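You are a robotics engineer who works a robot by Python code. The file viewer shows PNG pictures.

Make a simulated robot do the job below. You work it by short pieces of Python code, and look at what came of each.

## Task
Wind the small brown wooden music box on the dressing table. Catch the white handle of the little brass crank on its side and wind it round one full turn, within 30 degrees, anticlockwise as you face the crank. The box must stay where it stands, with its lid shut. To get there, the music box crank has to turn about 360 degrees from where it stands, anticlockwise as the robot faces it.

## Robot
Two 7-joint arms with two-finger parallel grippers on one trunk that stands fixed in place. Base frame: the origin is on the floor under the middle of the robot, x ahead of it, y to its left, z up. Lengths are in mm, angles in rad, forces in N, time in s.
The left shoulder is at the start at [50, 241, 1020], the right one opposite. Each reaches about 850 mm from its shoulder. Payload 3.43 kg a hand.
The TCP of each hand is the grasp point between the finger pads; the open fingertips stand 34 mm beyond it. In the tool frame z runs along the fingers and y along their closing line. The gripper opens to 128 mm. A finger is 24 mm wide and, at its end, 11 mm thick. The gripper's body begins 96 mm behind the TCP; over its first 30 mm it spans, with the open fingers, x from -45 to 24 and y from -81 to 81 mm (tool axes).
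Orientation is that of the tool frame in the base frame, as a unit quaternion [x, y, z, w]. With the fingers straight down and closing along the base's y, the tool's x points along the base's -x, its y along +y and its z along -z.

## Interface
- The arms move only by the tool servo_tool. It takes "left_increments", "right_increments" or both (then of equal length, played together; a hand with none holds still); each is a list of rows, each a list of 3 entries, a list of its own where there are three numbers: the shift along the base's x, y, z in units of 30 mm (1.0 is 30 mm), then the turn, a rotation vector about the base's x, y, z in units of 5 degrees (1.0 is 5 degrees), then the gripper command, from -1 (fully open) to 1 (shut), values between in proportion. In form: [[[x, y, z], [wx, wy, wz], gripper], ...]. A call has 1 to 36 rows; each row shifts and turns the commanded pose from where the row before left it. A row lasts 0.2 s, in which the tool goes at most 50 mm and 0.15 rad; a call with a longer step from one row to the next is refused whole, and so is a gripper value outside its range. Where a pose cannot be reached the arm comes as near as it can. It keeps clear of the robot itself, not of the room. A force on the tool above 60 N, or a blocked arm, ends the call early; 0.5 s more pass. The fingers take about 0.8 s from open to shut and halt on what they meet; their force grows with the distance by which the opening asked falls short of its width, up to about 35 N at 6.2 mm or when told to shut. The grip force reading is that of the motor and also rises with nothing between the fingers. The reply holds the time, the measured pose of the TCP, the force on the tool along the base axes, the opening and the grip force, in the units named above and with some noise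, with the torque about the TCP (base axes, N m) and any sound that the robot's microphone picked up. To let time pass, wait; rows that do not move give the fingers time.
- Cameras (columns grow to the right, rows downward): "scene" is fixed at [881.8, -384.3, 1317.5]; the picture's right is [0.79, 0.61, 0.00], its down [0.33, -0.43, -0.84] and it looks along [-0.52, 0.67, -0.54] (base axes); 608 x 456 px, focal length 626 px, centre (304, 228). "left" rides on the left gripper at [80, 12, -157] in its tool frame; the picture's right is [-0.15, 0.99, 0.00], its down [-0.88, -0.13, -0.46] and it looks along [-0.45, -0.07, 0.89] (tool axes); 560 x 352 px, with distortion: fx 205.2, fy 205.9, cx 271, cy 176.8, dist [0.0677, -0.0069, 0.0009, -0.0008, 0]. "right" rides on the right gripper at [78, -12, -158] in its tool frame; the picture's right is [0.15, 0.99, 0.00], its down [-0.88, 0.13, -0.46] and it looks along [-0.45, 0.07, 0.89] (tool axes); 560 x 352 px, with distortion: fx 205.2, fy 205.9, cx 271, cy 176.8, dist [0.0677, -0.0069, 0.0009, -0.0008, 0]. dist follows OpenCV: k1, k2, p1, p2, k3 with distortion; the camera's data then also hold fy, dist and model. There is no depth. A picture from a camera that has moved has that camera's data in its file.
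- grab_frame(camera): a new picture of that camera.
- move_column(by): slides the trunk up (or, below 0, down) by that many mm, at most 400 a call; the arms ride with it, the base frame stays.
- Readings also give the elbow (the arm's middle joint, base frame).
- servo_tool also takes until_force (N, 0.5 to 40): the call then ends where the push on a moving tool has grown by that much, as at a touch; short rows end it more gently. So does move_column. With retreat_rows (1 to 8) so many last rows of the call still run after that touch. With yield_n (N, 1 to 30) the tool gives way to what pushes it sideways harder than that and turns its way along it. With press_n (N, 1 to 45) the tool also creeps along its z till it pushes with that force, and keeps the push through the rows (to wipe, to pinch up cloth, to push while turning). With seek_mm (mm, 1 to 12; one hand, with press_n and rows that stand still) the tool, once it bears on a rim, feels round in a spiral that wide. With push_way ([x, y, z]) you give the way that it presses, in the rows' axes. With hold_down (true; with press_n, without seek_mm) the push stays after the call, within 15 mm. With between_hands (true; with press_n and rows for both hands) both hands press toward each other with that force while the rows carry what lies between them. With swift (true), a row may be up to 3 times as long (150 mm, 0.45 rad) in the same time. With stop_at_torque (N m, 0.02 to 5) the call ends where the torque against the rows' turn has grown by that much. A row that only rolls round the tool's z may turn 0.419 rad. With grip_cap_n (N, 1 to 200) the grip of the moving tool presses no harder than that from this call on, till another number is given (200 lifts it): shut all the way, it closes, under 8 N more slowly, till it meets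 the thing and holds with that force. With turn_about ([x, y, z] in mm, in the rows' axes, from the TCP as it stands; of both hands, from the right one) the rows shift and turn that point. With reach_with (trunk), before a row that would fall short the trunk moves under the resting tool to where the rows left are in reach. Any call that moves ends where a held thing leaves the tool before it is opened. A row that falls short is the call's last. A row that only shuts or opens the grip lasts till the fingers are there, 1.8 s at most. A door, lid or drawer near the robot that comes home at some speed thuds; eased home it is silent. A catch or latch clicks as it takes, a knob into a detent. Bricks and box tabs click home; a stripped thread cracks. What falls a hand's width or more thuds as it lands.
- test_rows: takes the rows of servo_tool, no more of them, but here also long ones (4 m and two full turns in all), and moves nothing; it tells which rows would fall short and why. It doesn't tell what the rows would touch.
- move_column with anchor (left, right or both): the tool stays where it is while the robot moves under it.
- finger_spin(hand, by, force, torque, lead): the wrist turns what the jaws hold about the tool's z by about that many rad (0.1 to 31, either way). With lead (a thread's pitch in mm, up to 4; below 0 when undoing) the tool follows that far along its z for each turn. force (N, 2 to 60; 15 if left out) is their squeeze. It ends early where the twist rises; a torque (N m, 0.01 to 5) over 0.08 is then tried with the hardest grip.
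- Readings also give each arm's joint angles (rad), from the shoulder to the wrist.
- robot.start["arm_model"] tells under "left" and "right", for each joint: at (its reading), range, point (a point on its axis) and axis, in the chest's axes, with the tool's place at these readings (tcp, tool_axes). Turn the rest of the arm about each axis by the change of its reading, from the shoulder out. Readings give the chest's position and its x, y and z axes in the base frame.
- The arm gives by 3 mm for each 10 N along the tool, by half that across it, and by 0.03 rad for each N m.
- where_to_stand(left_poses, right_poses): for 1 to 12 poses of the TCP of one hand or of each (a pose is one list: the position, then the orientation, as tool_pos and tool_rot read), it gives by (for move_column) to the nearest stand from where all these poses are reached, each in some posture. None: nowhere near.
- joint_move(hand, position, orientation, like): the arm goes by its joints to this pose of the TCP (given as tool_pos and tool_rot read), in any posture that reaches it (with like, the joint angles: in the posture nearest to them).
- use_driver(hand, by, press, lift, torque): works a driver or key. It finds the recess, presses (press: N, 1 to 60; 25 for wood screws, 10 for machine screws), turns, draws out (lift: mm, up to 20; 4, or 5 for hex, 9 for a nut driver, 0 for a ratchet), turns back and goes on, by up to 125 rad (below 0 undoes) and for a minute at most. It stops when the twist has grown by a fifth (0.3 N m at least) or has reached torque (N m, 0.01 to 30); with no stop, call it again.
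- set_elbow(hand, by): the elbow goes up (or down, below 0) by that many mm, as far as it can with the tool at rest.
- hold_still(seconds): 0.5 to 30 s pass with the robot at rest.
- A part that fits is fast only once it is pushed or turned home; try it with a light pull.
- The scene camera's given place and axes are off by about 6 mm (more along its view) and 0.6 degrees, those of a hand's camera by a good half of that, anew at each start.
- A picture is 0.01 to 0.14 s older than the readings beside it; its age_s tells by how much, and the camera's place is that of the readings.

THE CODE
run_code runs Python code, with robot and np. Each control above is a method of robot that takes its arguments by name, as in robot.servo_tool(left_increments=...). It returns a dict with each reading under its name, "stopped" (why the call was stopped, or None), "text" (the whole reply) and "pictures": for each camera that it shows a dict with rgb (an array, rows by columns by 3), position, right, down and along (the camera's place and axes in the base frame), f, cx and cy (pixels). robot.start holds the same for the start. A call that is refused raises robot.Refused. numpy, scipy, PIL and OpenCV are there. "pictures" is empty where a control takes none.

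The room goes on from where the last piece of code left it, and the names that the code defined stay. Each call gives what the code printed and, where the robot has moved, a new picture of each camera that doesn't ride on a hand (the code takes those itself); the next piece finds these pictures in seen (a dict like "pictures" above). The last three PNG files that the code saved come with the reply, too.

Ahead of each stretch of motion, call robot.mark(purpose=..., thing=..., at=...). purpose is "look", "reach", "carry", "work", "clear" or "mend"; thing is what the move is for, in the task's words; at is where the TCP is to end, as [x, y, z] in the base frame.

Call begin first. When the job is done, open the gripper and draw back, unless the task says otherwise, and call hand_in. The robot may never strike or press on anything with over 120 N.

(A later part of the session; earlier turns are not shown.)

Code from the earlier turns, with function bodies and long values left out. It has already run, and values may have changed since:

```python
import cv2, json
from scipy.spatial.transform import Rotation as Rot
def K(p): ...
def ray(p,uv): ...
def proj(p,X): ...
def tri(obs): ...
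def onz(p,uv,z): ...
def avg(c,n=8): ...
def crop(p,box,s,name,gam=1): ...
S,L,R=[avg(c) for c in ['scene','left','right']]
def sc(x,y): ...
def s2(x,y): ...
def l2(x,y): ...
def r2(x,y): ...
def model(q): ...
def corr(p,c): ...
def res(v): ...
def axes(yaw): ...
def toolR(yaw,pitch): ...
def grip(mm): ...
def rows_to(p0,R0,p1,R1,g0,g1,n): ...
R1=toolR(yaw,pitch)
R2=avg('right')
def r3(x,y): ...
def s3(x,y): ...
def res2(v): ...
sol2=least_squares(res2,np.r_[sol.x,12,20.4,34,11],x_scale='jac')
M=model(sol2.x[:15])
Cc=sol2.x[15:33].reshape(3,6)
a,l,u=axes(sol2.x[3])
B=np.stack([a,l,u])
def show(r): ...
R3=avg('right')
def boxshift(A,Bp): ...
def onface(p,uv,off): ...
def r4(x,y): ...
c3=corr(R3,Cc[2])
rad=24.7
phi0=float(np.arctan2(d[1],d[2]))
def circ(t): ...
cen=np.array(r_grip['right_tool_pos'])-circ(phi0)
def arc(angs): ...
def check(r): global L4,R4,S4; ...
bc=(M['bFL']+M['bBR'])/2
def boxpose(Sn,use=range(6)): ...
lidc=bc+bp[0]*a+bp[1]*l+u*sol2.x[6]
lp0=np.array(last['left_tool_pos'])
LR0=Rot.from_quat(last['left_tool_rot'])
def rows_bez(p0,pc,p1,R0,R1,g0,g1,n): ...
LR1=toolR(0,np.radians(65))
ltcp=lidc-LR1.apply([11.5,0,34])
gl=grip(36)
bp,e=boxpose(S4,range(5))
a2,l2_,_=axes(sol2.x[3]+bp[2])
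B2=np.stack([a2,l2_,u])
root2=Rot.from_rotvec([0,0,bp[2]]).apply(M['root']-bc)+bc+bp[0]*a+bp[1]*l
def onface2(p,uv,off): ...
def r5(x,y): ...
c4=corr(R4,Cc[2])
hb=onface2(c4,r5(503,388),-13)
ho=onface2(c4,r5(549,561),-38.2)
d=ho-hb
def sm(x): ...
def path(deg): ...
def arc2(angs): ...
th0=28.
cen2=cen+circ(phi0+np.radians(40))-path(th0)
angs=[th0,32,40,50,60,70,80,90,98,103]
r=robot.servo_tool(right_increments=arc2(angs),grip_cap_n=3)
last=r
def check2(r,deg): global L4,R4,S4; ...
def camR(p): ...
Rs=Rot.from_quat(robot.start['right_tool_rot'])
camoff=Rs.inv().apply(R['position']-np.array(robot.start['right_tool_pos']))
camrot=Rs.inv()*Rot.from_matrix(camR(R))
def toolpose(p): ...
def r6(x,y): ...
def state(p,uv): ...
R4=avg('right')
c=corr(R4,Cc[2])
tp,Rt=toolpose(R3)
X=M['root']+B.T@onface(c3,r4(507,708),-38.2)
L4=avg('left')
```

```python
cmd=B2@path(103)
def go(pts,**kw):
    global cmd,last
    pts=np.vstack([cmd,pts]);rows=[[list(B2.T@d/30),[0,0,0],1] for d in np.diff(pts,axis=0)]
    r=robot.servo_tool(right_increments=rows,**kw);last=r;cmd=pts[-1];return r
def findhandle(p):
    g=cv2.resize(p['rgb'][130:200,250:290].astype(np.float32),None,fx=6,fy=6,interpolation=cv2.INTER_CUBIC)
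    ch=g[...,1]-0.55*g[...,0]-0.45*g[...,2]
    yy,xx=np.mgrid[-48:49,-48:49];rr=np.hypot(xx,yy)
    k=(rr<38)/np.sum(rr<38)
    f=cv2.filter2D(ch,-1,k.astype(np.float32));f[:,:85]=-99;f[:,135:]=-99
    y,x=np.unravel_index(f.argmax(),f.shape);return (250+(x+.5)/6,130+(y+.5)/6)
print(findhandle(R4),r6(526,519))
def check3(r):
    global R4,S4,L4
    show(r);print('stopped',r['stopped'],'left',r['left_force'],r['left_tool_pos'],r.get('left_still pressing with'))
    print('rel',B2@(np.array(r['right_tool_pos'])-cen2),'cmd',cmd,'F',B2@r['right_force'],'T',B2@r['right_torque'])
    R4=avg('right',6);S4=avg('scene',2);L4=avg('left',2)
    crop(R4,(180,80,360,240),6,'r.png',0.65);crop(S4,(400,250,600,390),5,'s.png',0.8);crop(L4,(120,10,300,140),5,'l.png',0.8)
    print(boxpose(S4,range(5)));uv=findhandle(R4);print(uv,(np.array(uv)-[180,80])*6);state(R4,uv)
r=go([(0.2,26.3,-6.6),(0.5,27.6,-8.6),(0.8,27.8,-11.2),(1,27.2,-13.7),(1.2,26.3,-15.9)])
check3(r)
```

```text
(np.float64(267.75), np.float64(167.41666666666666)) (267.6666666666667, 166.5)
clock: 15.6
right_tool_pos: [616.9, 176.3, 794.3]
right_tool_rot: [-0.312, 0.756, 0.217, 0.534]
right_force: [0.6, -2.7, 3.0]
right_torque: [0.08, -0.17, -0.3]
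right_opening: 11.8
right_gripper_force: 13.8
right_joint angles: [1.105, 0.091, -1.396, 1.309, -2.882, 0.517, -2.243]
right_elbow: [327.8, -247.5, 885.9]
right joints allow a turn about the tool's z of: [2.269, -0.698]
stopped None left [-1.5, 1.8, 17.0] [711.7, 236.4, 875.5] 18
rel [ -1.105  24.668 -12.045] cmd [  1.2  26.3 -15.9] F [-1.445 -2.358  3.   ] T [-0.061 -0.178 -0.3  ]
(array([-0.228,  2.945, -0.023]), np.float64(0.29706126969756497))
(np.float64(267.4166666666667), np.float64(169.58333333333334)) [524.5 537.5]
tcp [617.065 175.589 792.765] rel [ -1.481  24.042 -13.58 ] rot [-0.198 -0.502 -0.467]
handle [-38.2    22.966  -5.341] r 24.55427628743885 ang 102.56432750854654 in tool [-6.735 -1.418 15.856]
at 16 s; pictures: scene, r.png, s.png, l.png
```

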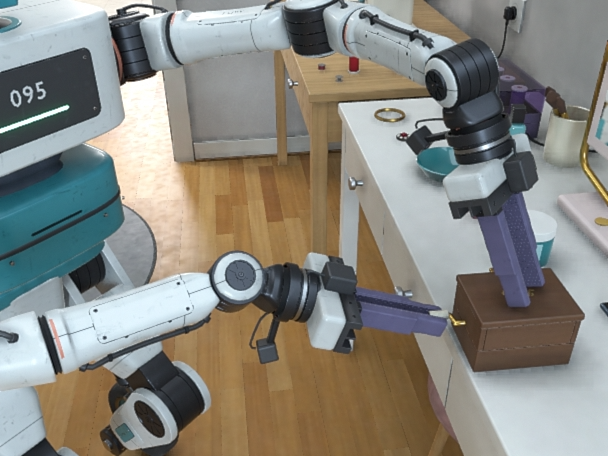

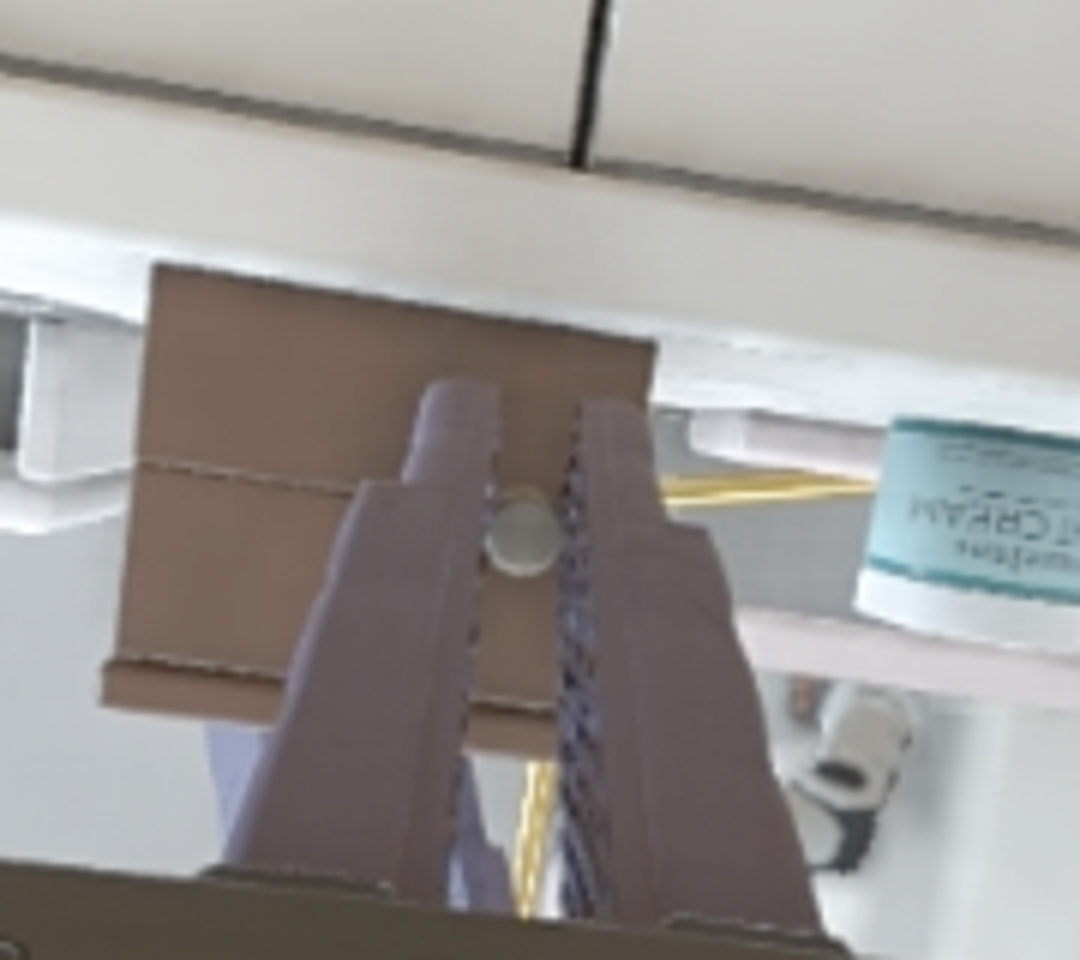

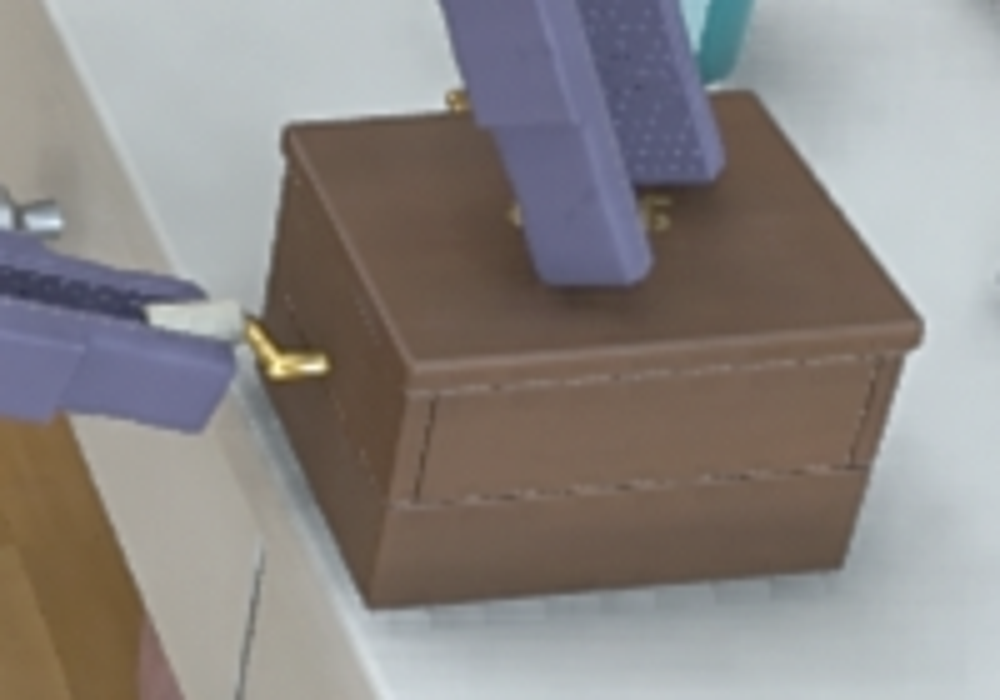

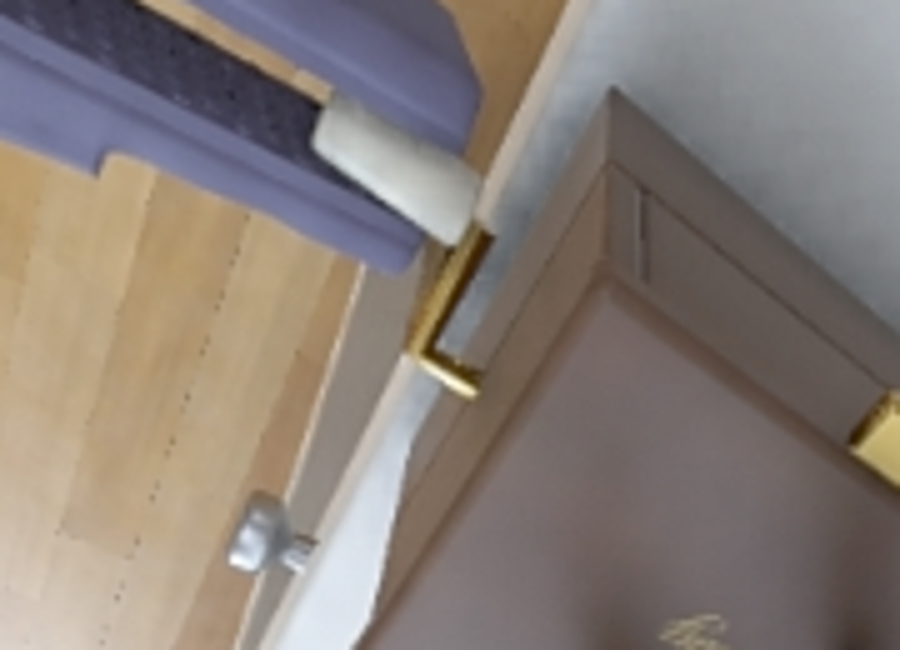

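```python
robot.mark(purpose='mend',thing='white handle of the crank, crept up the pads',at=list(cen2+B2.T@np.array([0.6,24.2,-4.])))
new=np.array([0.6,24.4,-13.2])
r=robot.servo_tool(right_increments=[[list(B2.T@(new-cmd)/30),[0,0,0],1],[[0,0,0],[0,0,0],grip(17)]]);cmd=new;last=r
check3(r)
```

```text
clock: 17.1
right_tool_pos: [619.5, 176.5, 795.0]
right_tool_rot: [-0.316, 0.756, 0.218, 0.53]
right_force: [1.0, 0.0, 0.3]
right_torque: [0.02, 0.0, 0.03]
right_opening: 17.5
right_gripper_force: 0.0
right_joint angles: [1.122, 0.091, -1.41, 1.293, -2.85, 0.499, -2.255]
right_elbow: [331.4, -250.0, 889.3]
right joints allow a turn about the tool's z of: [2.269, -0.873]
stopped None left [-2.5, 1.8, 17.5] [711.7, 236.4, 875.5] 18
rel [  0.903  23.005 -11.345] cmd [  0.6  24.4 -13.2] F [ 0.719 -0.695  0.3  ] T [ 0.014 -0.014  0.03 ]
(array([-0.222,  2.949, -0.023]), np.float64(0.30962382561574486))
(np.float64(264.4166666666667), np.float64(170.25)) [506.5 541.5]
tcp [620.246 175.784 793.069] rel [  0.942  21.971 -13.276] rot [-0.095 -0.069 -0.011]
handle [-38.2    18.274  -4.418] r 19.773394875647863 ang 102.90919948606766 in tool [-6.584 -4.117 13.247]
at 17 s; pictures: scene, r.png, s.png, l.png
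```

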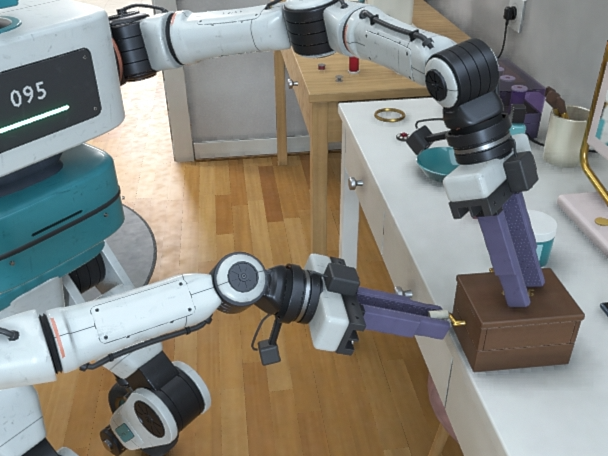

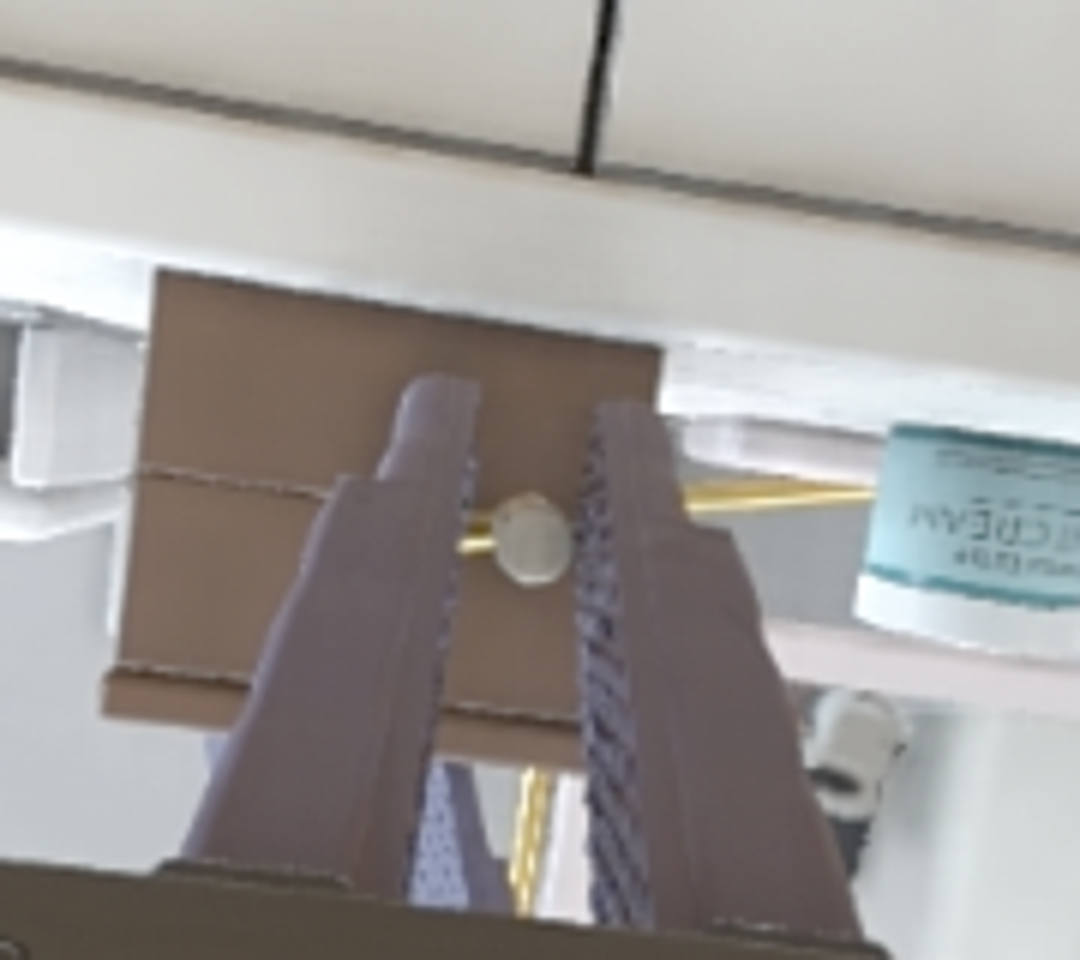

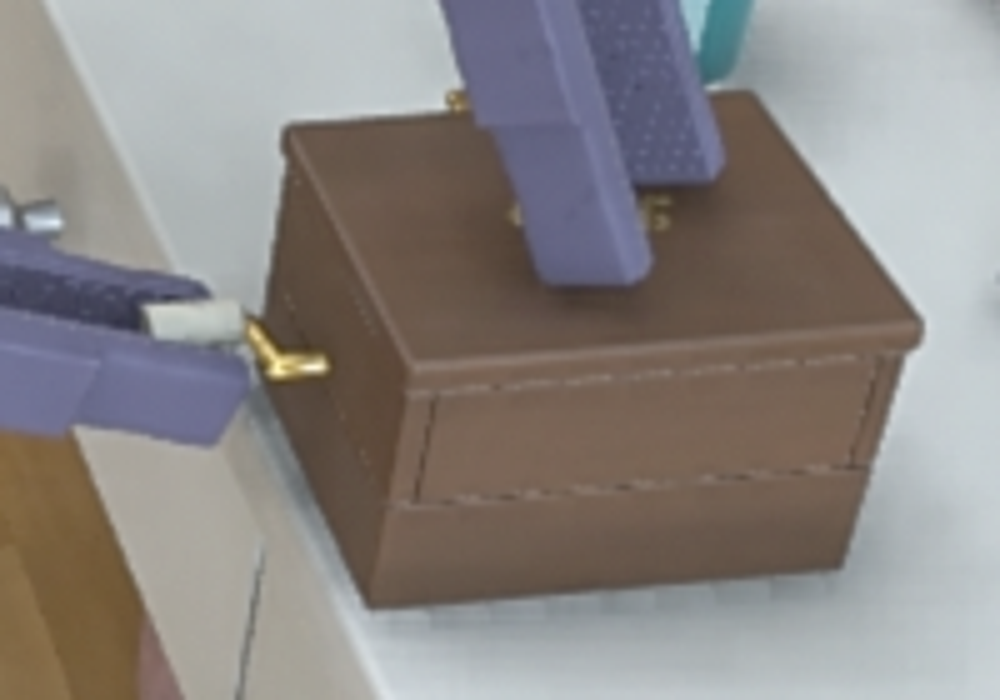

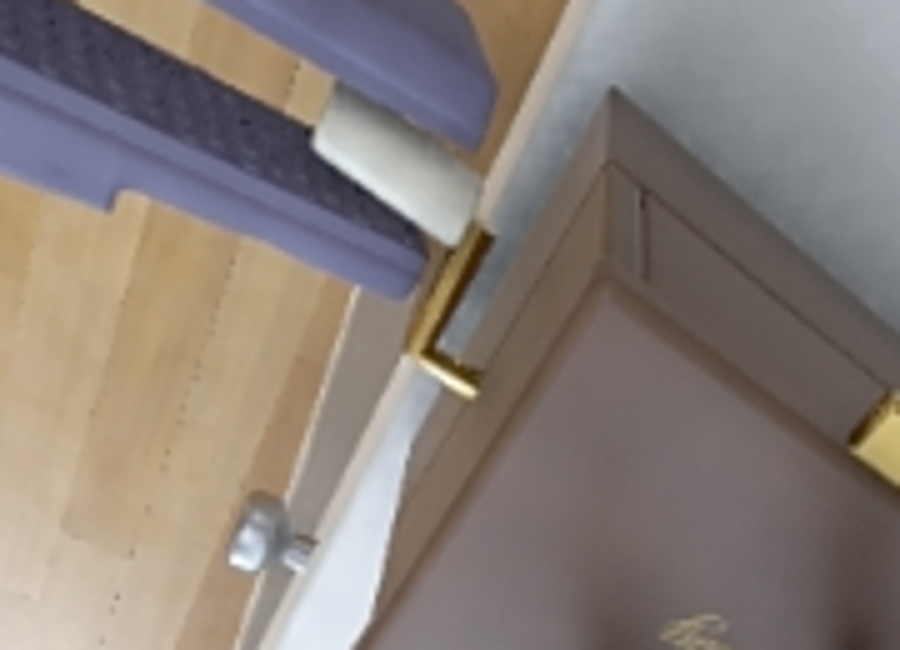

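```python
new=cmd+np.array([-0.2,1.6,8.6]);dd=B2.T@(new-cmd)/30
rows=[[list(dd*f),[0,0,-1.3/5*f],grip(17)] for f in (0.55,0.45)]+[[[0,0,0],[0,0,0],1]]
r=robot.servo_tool(right_increments=rows,grip_cap_n=3);cmd=new;last=r
check3(r)
```

```text
clock: 18.8
right_tool_pos: [617.5, 176.9, 803.9]
right_tool_rot: [-0.305, 0.76, 0.215, 0.532]
right_force: [0.5, 0.1, -0.6]
right_torque: [0.01, 0.0, -0.03]
right_opening: 11.4
right_gripper_force: 4.1
right_joint angles: [1.087, 0.08, -1.349, 1.319, -2.864, 0.56, -2.292]
right_elbow: [329.4, -245.7, 883.8]
right joints allow a turn about the tool's z of: [6.283, -0.698]
stopped None left [-1.1, 2.6, 17.4] [711.8, 236.3, 875.5] 18
rel [-0.257 24.682 -2.445] cmd [ 0.4 26.  -4.6] F [ 0.429 -0.276 -0.6  ] T [ 0.007 -0.007 -0.03 ]
(array([-0.228,  2.81 , -0.022]), np.float64(0.3031176585164985))
(np.float64(268.4166666666667), np.float64(160.41666666666666)) [530.5 482.5]
tcp [618.06  175.728 801.84 ] rel [-0.669 23.45  -4.505] rot [ 0.133 -0.01  -1.532]
handle [-38.2    21.799  -4.839] r 23.30723249934387 ang 101.98217317904711 in tool [ 1.447 -1.69  17.986]
at 19 s; pictures: scene, r.png, s.png, l.png
```

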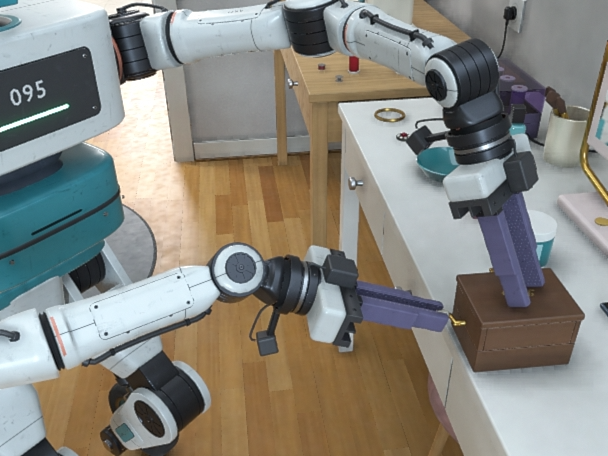

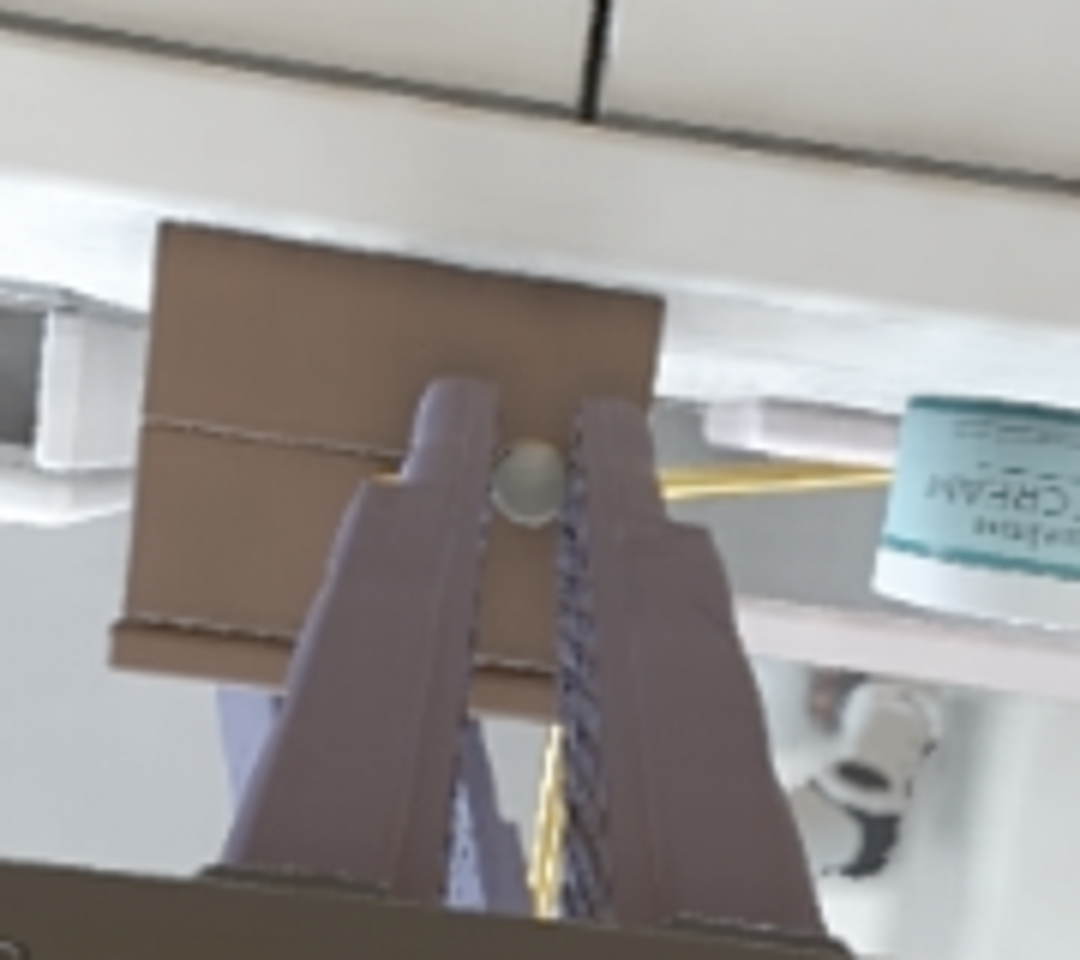

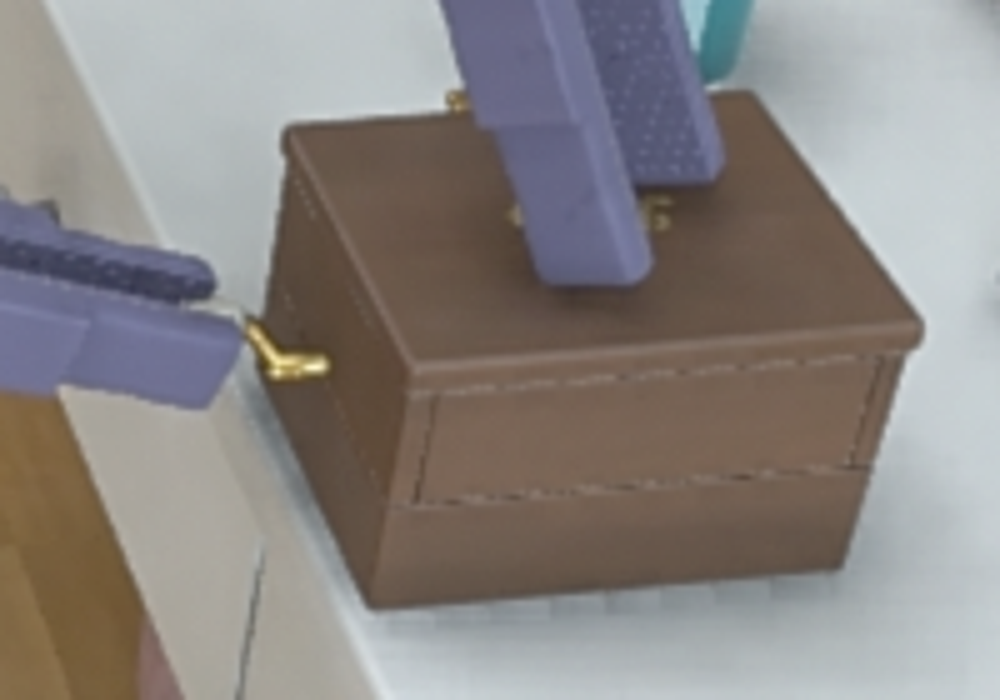

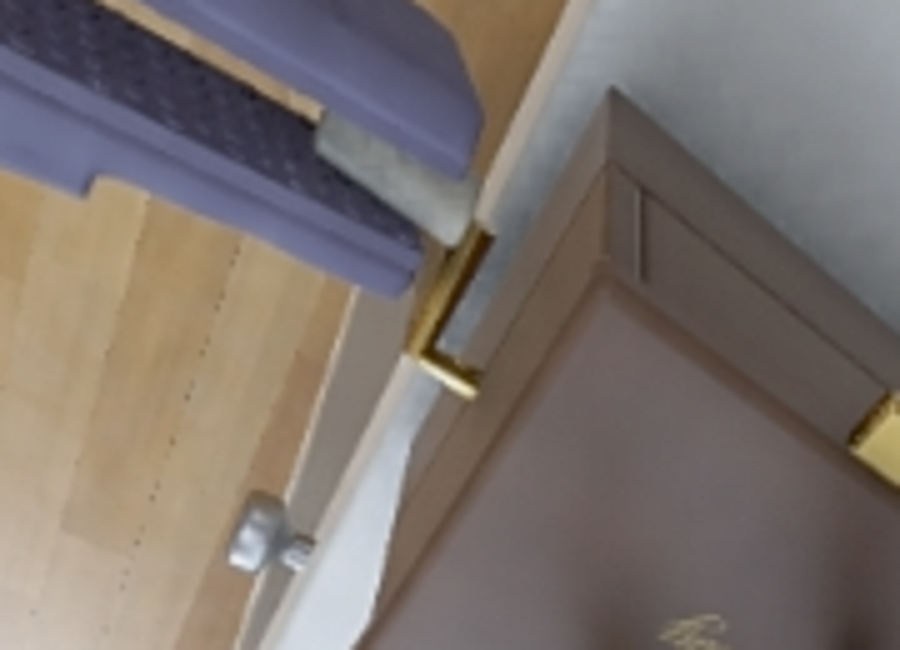

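```python
def path3(deg):
    t=np.radians(deg)
    return np.array([0,24.6*np.sin(t),24.6*np.cos(t)+6.0*np.hypot(t-np.pi,0.17)])
off3=cmd-path3(102)
robot.mark(purpose='work',thing='music box crank',at=list(cen2+B2.T@(off3+path3(360))))
angs=[108]+list(range(118,240,10))+[245]
pts=np.array([off3+path3(t) for t in angs])
allp=np.vstack([cmd,[off3+path3(t) for t in range(110,371,10)]])
t=robot.test_rows(right_increments=[[list(B2.T@d/30),[0,0,0],1] for d in np.diff(allp,axis=0)])['text'];print(t)
if 'every row is in reach' in t:
    r=go(pts);check3(r)
```

```text
every row is in reach
clock: 22.1
right_tool_pos: [649.3, 144.4, 796.6]
right_tool_rot: [-0.307, 0.758, 0.215, 0.533]
right_force: [-1.5, 1.2, 0.1]
right_torque: [0.0, 0.02, 0.01]
right_opening: 11.5
right_gripper_force: 4.5
right_joint angles: [1.098, 0.131, -1.325, 1.25, -2.731, 0.457, -2.433]
right_elbow: [326.7, -261.5, 881.6]
right joints allow a turn about the tool's z of: [2.269, -1.047]
stopped None left [-2.3, 0.9, 17.7] [711.8, 236.3, 875.5] 18
rel [  0.016 -20.787  -9.745] cmd [  0.4   -20.358 -11.231] F [-0.244  1.905  0.1  ] T [0.014 0.014 0.01 ]
(array([-0.38 ,  2.577, -0.021]), np.float64(0.3378233370410726))
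(np.float64(267.75), np.float64(165.25)) [526.5 511.5]
tcp [649.671 143.399 795.886] rel [ -0.413 -21.764 -10.459] rot [-0.055 -0.267 -1.491]
handle [-38.2   -23.425  -6.324] r 23.299406698628072 ang 254.25077746223616 in tool [-2.587 -1.691 16.23 ]
at 22 s; pictures: scene, r.png, s.png, l.png
```

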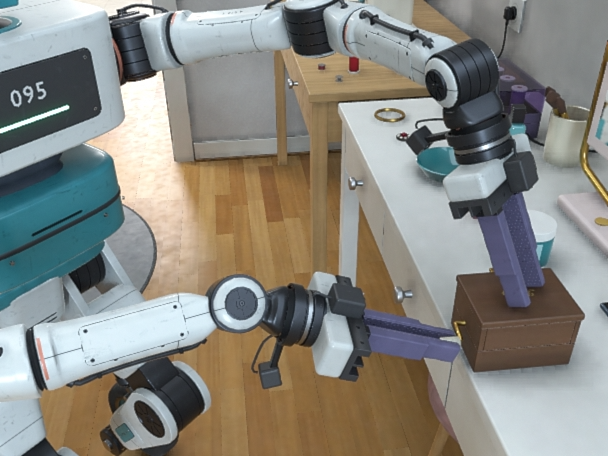

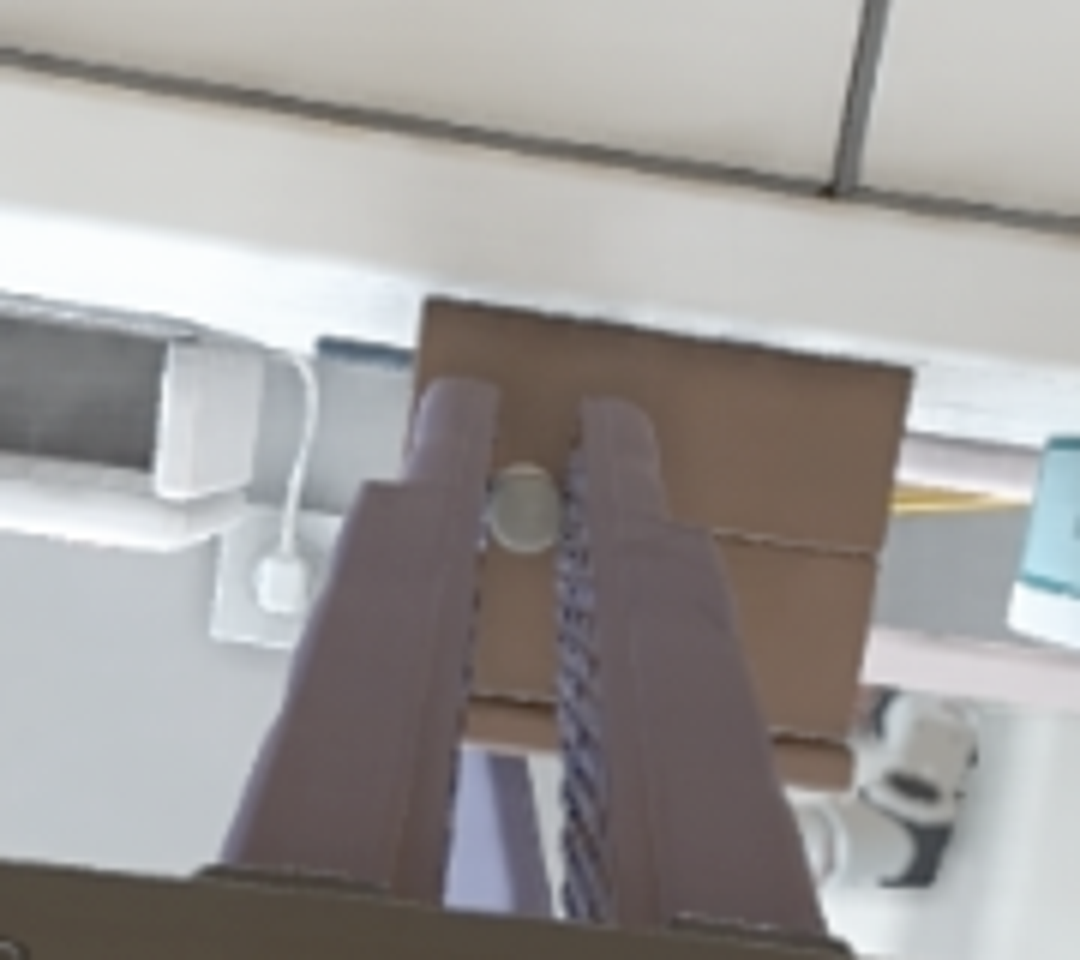

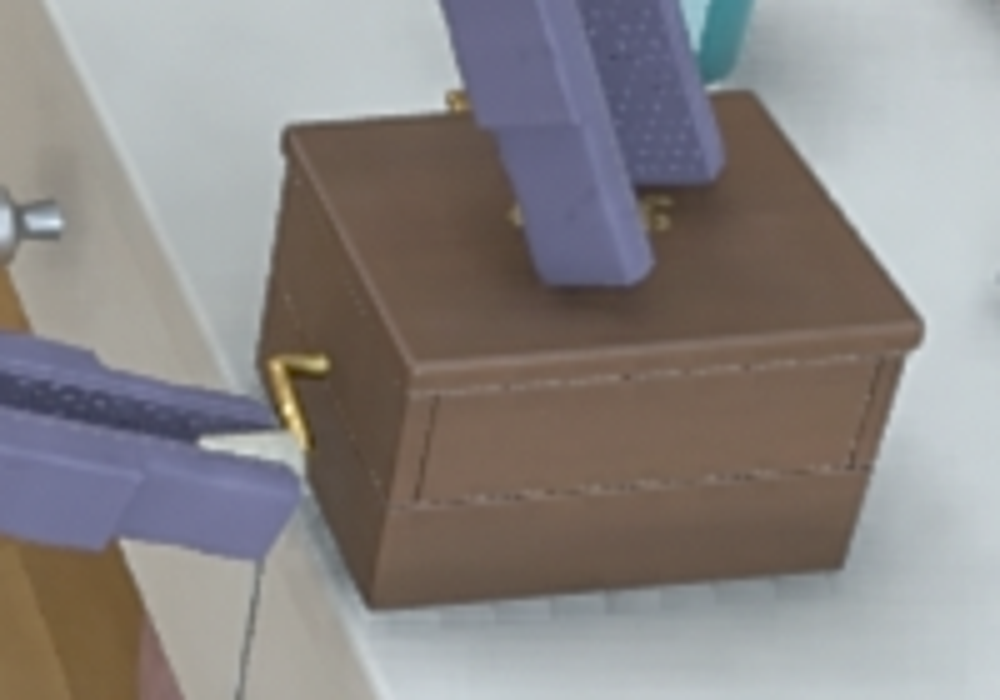

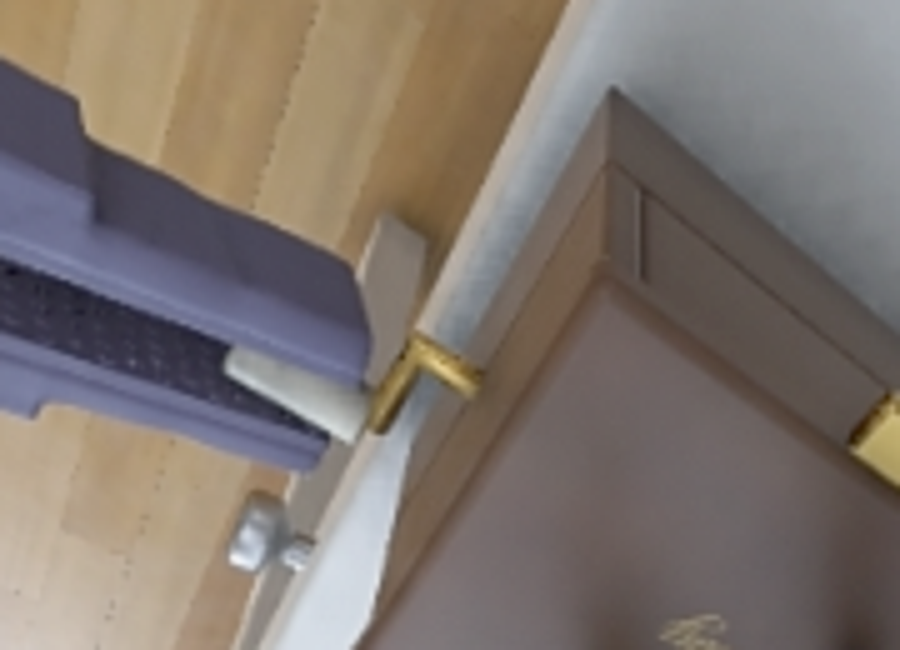

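```python
off4=off3.copy();off4[2]=cmd[2]-path3(253)[2]
angs=[259]+list(range(269,350,10))+[355,359]
r=go(np.array([off4+path3(t) for t in angs]));check3(r)
crop(R4,(212,80,332,190),9,'r.png',0.65)
```

```text
clock: 24.9
right_tool_pos: [634.2, 159.3, 838.1]
right_tool_rot: [-0.307, 0.76, 0.213, 0.531]
right_force: [-0.6, -1.3, -3.7]
right_torque: [-0.09, 0.06, 0.02]
right_opening: 11.5
right_gripper_force: 4.6
right_joint angles: [1.155, 0.117, -1.311, 1.337, -2.71, 0.581, -2.403]
right_elbow: [337.8, -257.6, 899.7]
right joints allow a turn about the tool's z of: [2.094, -1.222]
stopped None left [-1.5, 1.2, 18.5] [712.0, 236.1, 875.5] 18
rel [-0.483  0.421 31.755] cmd [ 0.4    1.508 31.618] F [-1.335 -0.518 -3.7  ] T [-0.023  0.106  0.02 ]
(array([-0.371,  2.441, -0.02 ]), np.float64(0.23808374702014135))
(np.float64(271.75), np.float64(130.08333333333334)) [550.5 300.5]
tcp [634.602 159.533 836.257] rel [-0.032  0.309 29.912] rot [-0.102  0.099 -1.517]
handle [-38.2    -2.212   2.719] r 2.9769607903976243 ang 335.97110131820017 in tool [26.861 -2.488 26.626]
at 25 s; pictures: scene, s.png, l.png, r.png
```

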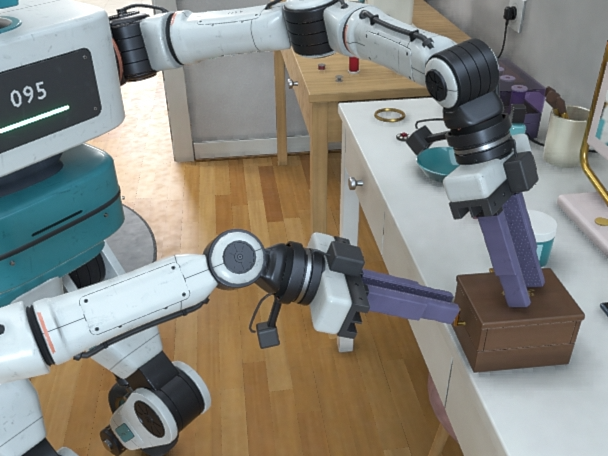

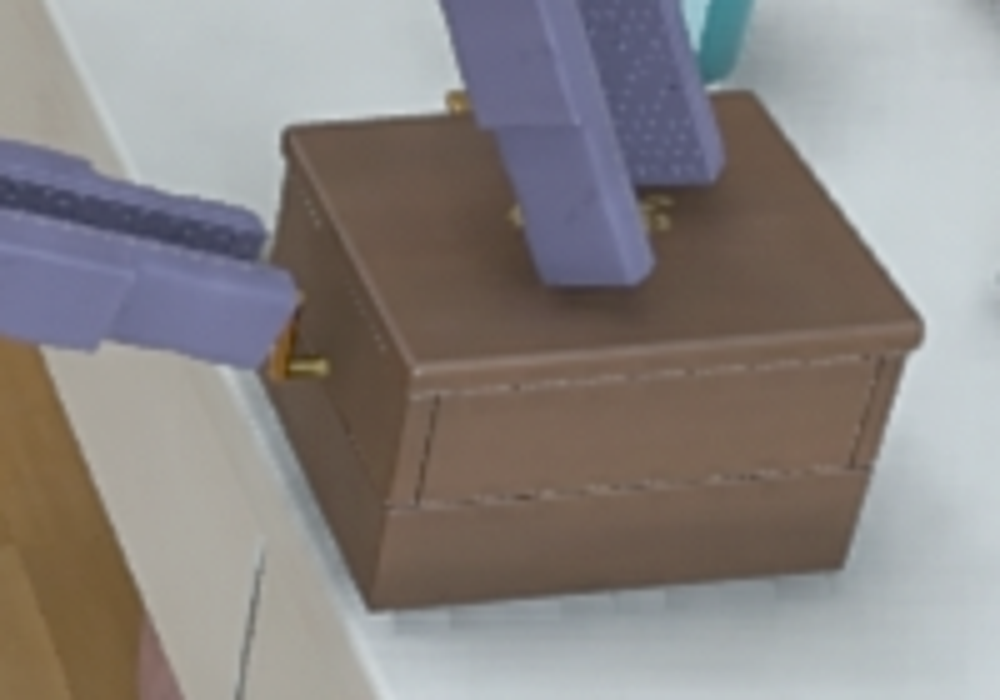

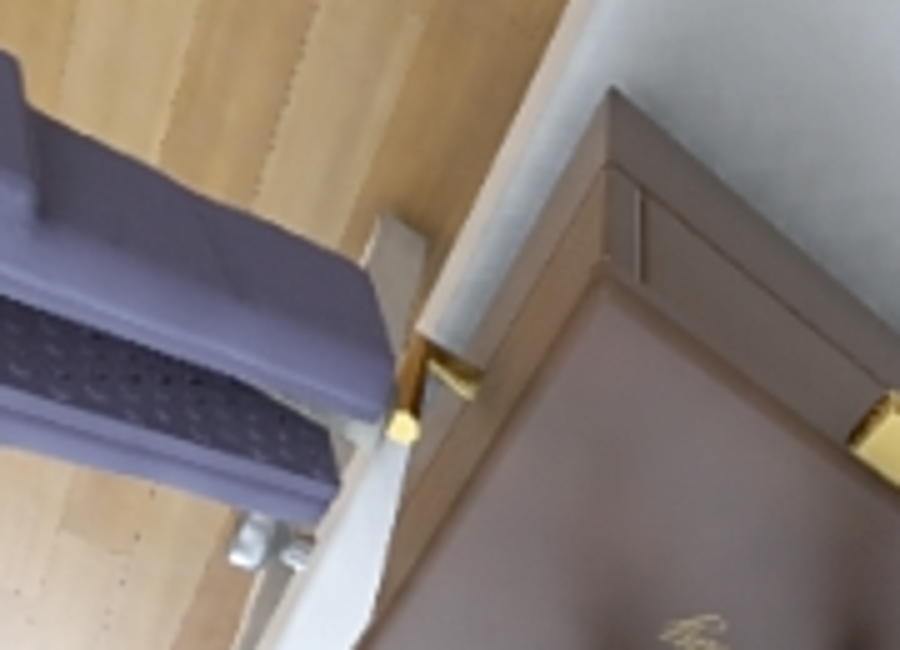

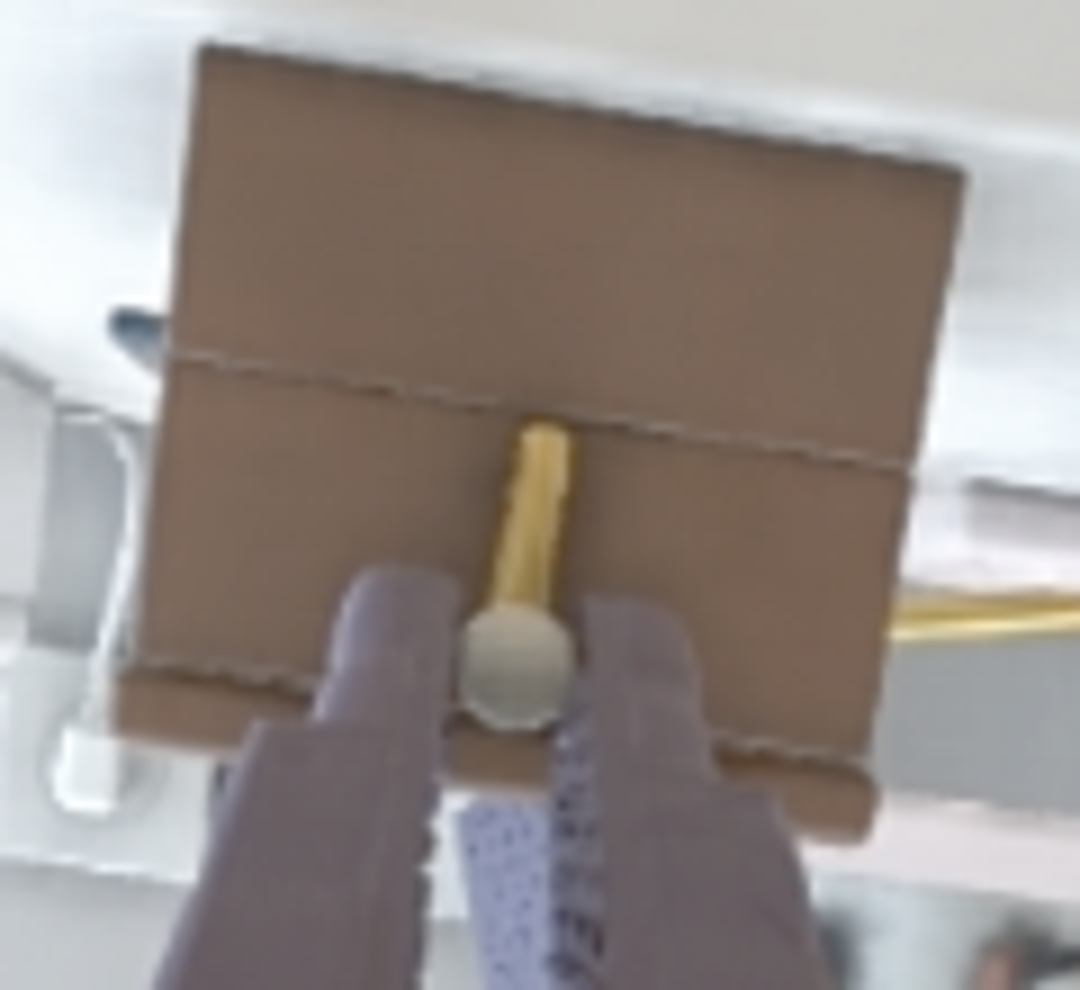

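```python
rp=np.array(last['right_tool_pos']);lp=np.array(last['left_tool_pos'])
rg=rp-90*a2+15*u;lg=lp+np.array([-60,35,95])
robot.mark(purpose='clear',thing='music box and its crank handle',at=list(rg))
r=robot.servo_tool(right_increments=[[[0,0,0],[0,0,0],grip(40)]]);show(r)
if r['right_opening']>25:
    I=Rot.identity()
    r=robot.servo_tool(right_increments=rows_to(rp,I,rg,I,grip(40),-1,9),left_increments=rows_bez(lp,lp+65*u,lg,I,I,gl,gl,9))
    print(r['text'])
R5=avg('right');S5=avg('scene');L5=avg('left')
crop(R5,(222,90,322,180),11,'r.png',0.65);crop(S5,(410,230,608,400),6,'s.png')
print(boxpose(S5))
```

```text
clock: 26.0
right_tool_pos: [634.9, 159.9, 838.6]
right_tool_rot: [-0.307, 0.759, 0.214, 0.533]
right_force: [0.6, -0.7, 0.5]
right_mean force: [-0.29, -0.35, -1.83]
right_torque: [-0.03, -0.02, -0.01]
right_opening: 39.6
right_gripper_force: 0.1
right_joint angles: [1.155, 0.117, -1.311, 1.339, -2.714, 0.581, -2.402]
right_elbow: [336.3, -258.7, 897.9]
right joints allow a turn about the tool's z of: [2.094, -1.222]
clock: 28.6
left_tool_pos: [652.4, 271.2, 959.6]
left_tool_rot: [0.0, 0.977, 0.0, 0.215]
left_force: [-0.5, 0.0, -0.2]
left_torque: [-0.03, 0.02, -0.04]
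left_opening: 35.9
left_gripper_force: 0.1
left_joint angles: [1.963, 0.639, -1.749, 1.197, 1.614, -1.37, 0.557]
left_elbow: [292.0, 410.7, 1117.3]
right_tool_pos: [569.3, 96.6, 854.2]
right_tool_rot: [-0.307, 0.76, 0.216, 0.53]
right_force: [0.8, 0.2, -0.3]
right_torque: [-0.01, 0.02, -0.04]
right_opening: 128.0
right_gripper_force: 0.0
right_joint angles: [1.084, 0.375, -1.272, 1.784, -2.766, 0.75, -2.321]
right_elbow: [314.2, -336.6, 889.2]
left joints allow a turn about the tool's z of: [3.491, -2.443]
right joints allow a turn about the tool's z of: [2.618, -1.047]
trunk travel left (down, up): [-192.0, 209.0]
chest position: [0.0, -0.4, 1021.0]
chest axes: [[1.0, 0.0, 0.0001], [0.0, 1.0, 0.0], [-0.0001, 0.0, 1.0]]
(array([-0.31 ,  2.515, -0.021]), np.float64(0.3020435573963596))
at 29 s; pictures: scene, r.png, s.png
```

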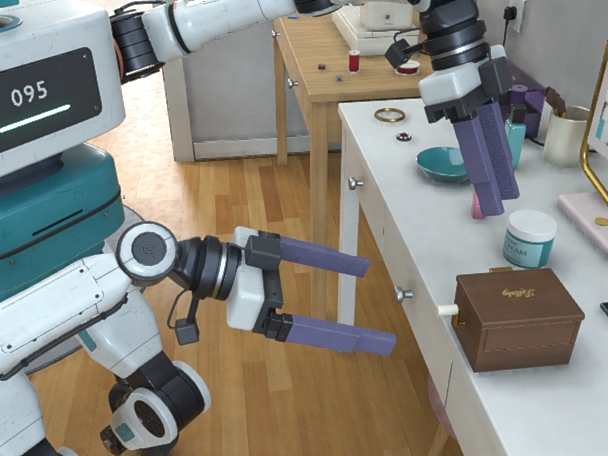

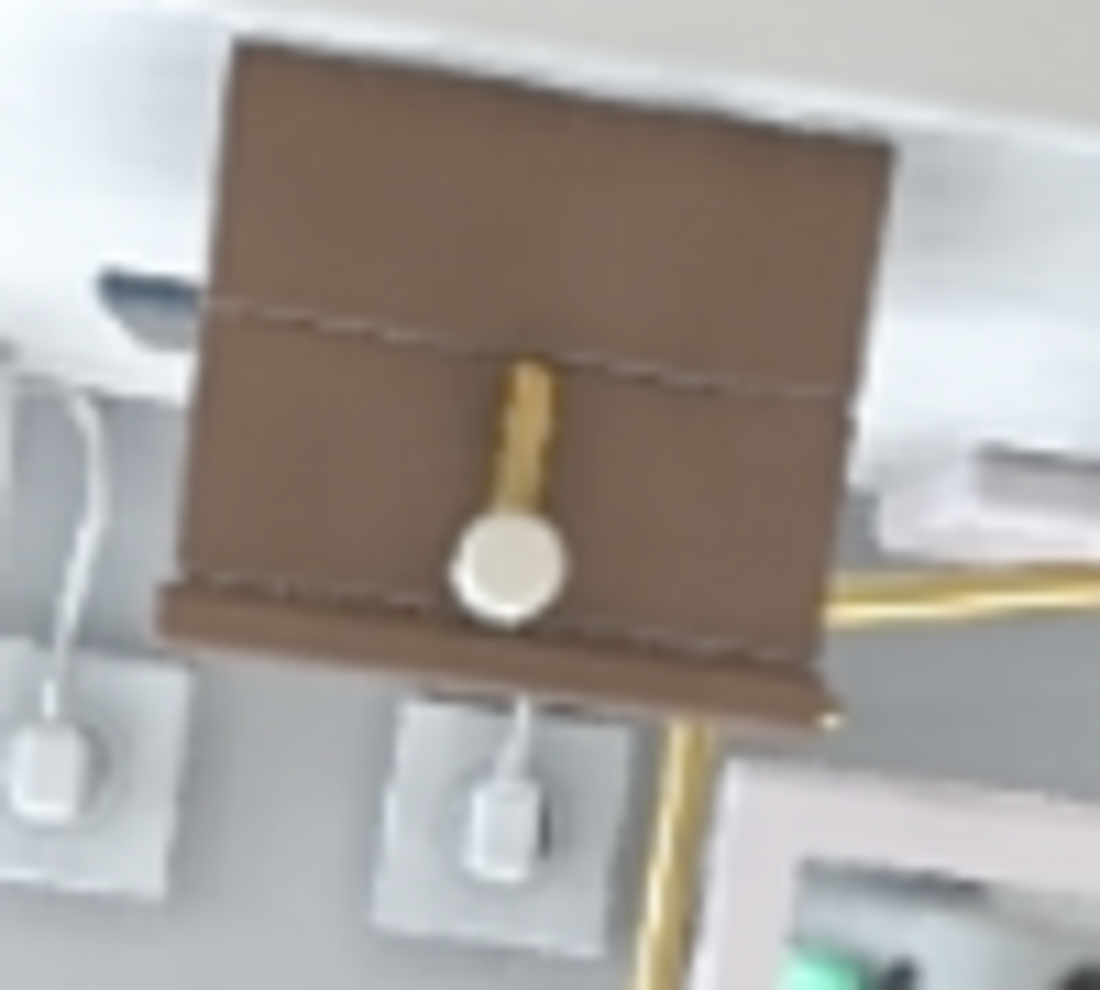

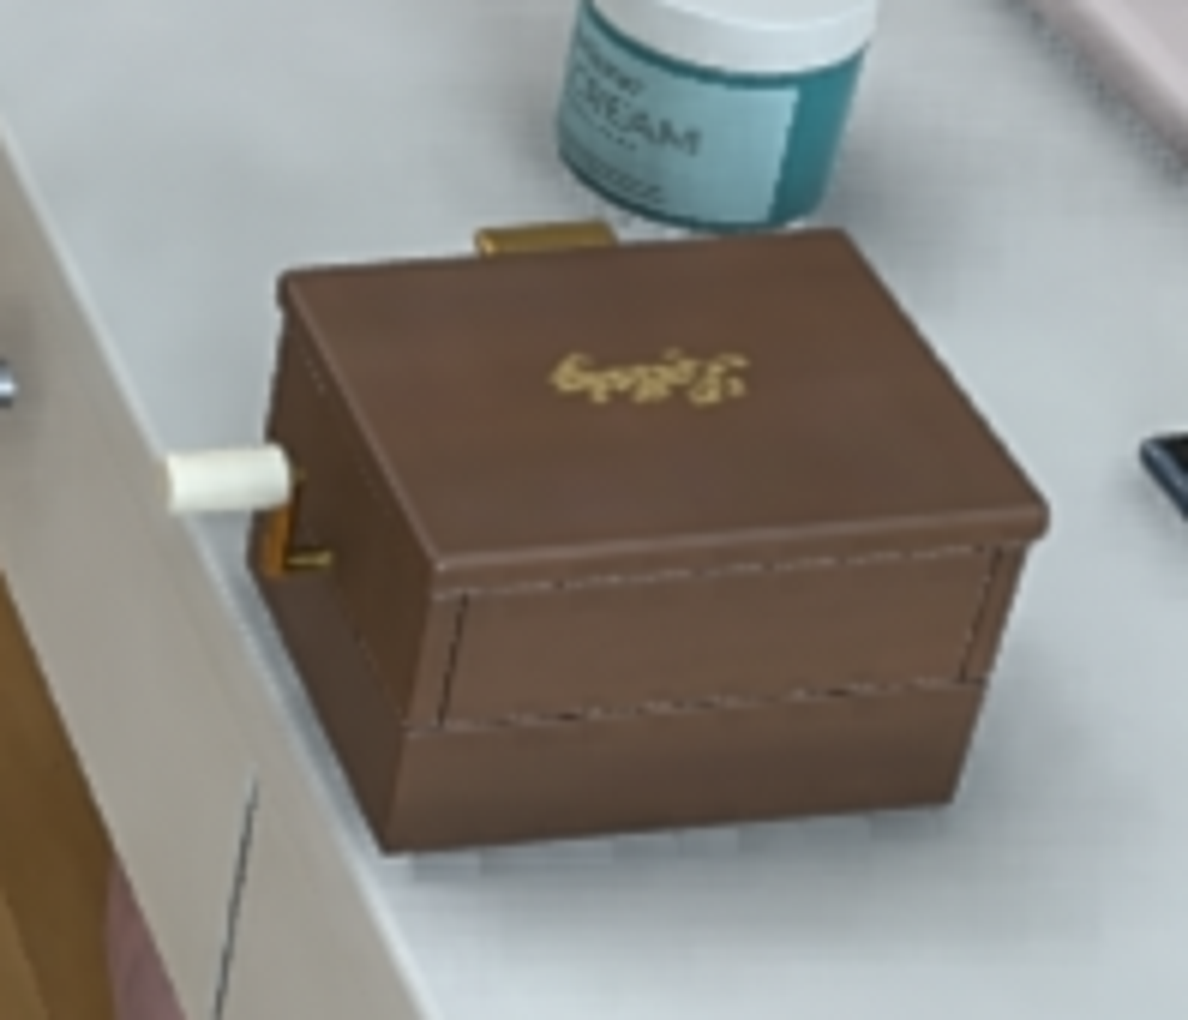

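Request:
hand_in()

```text
Handed in.
```

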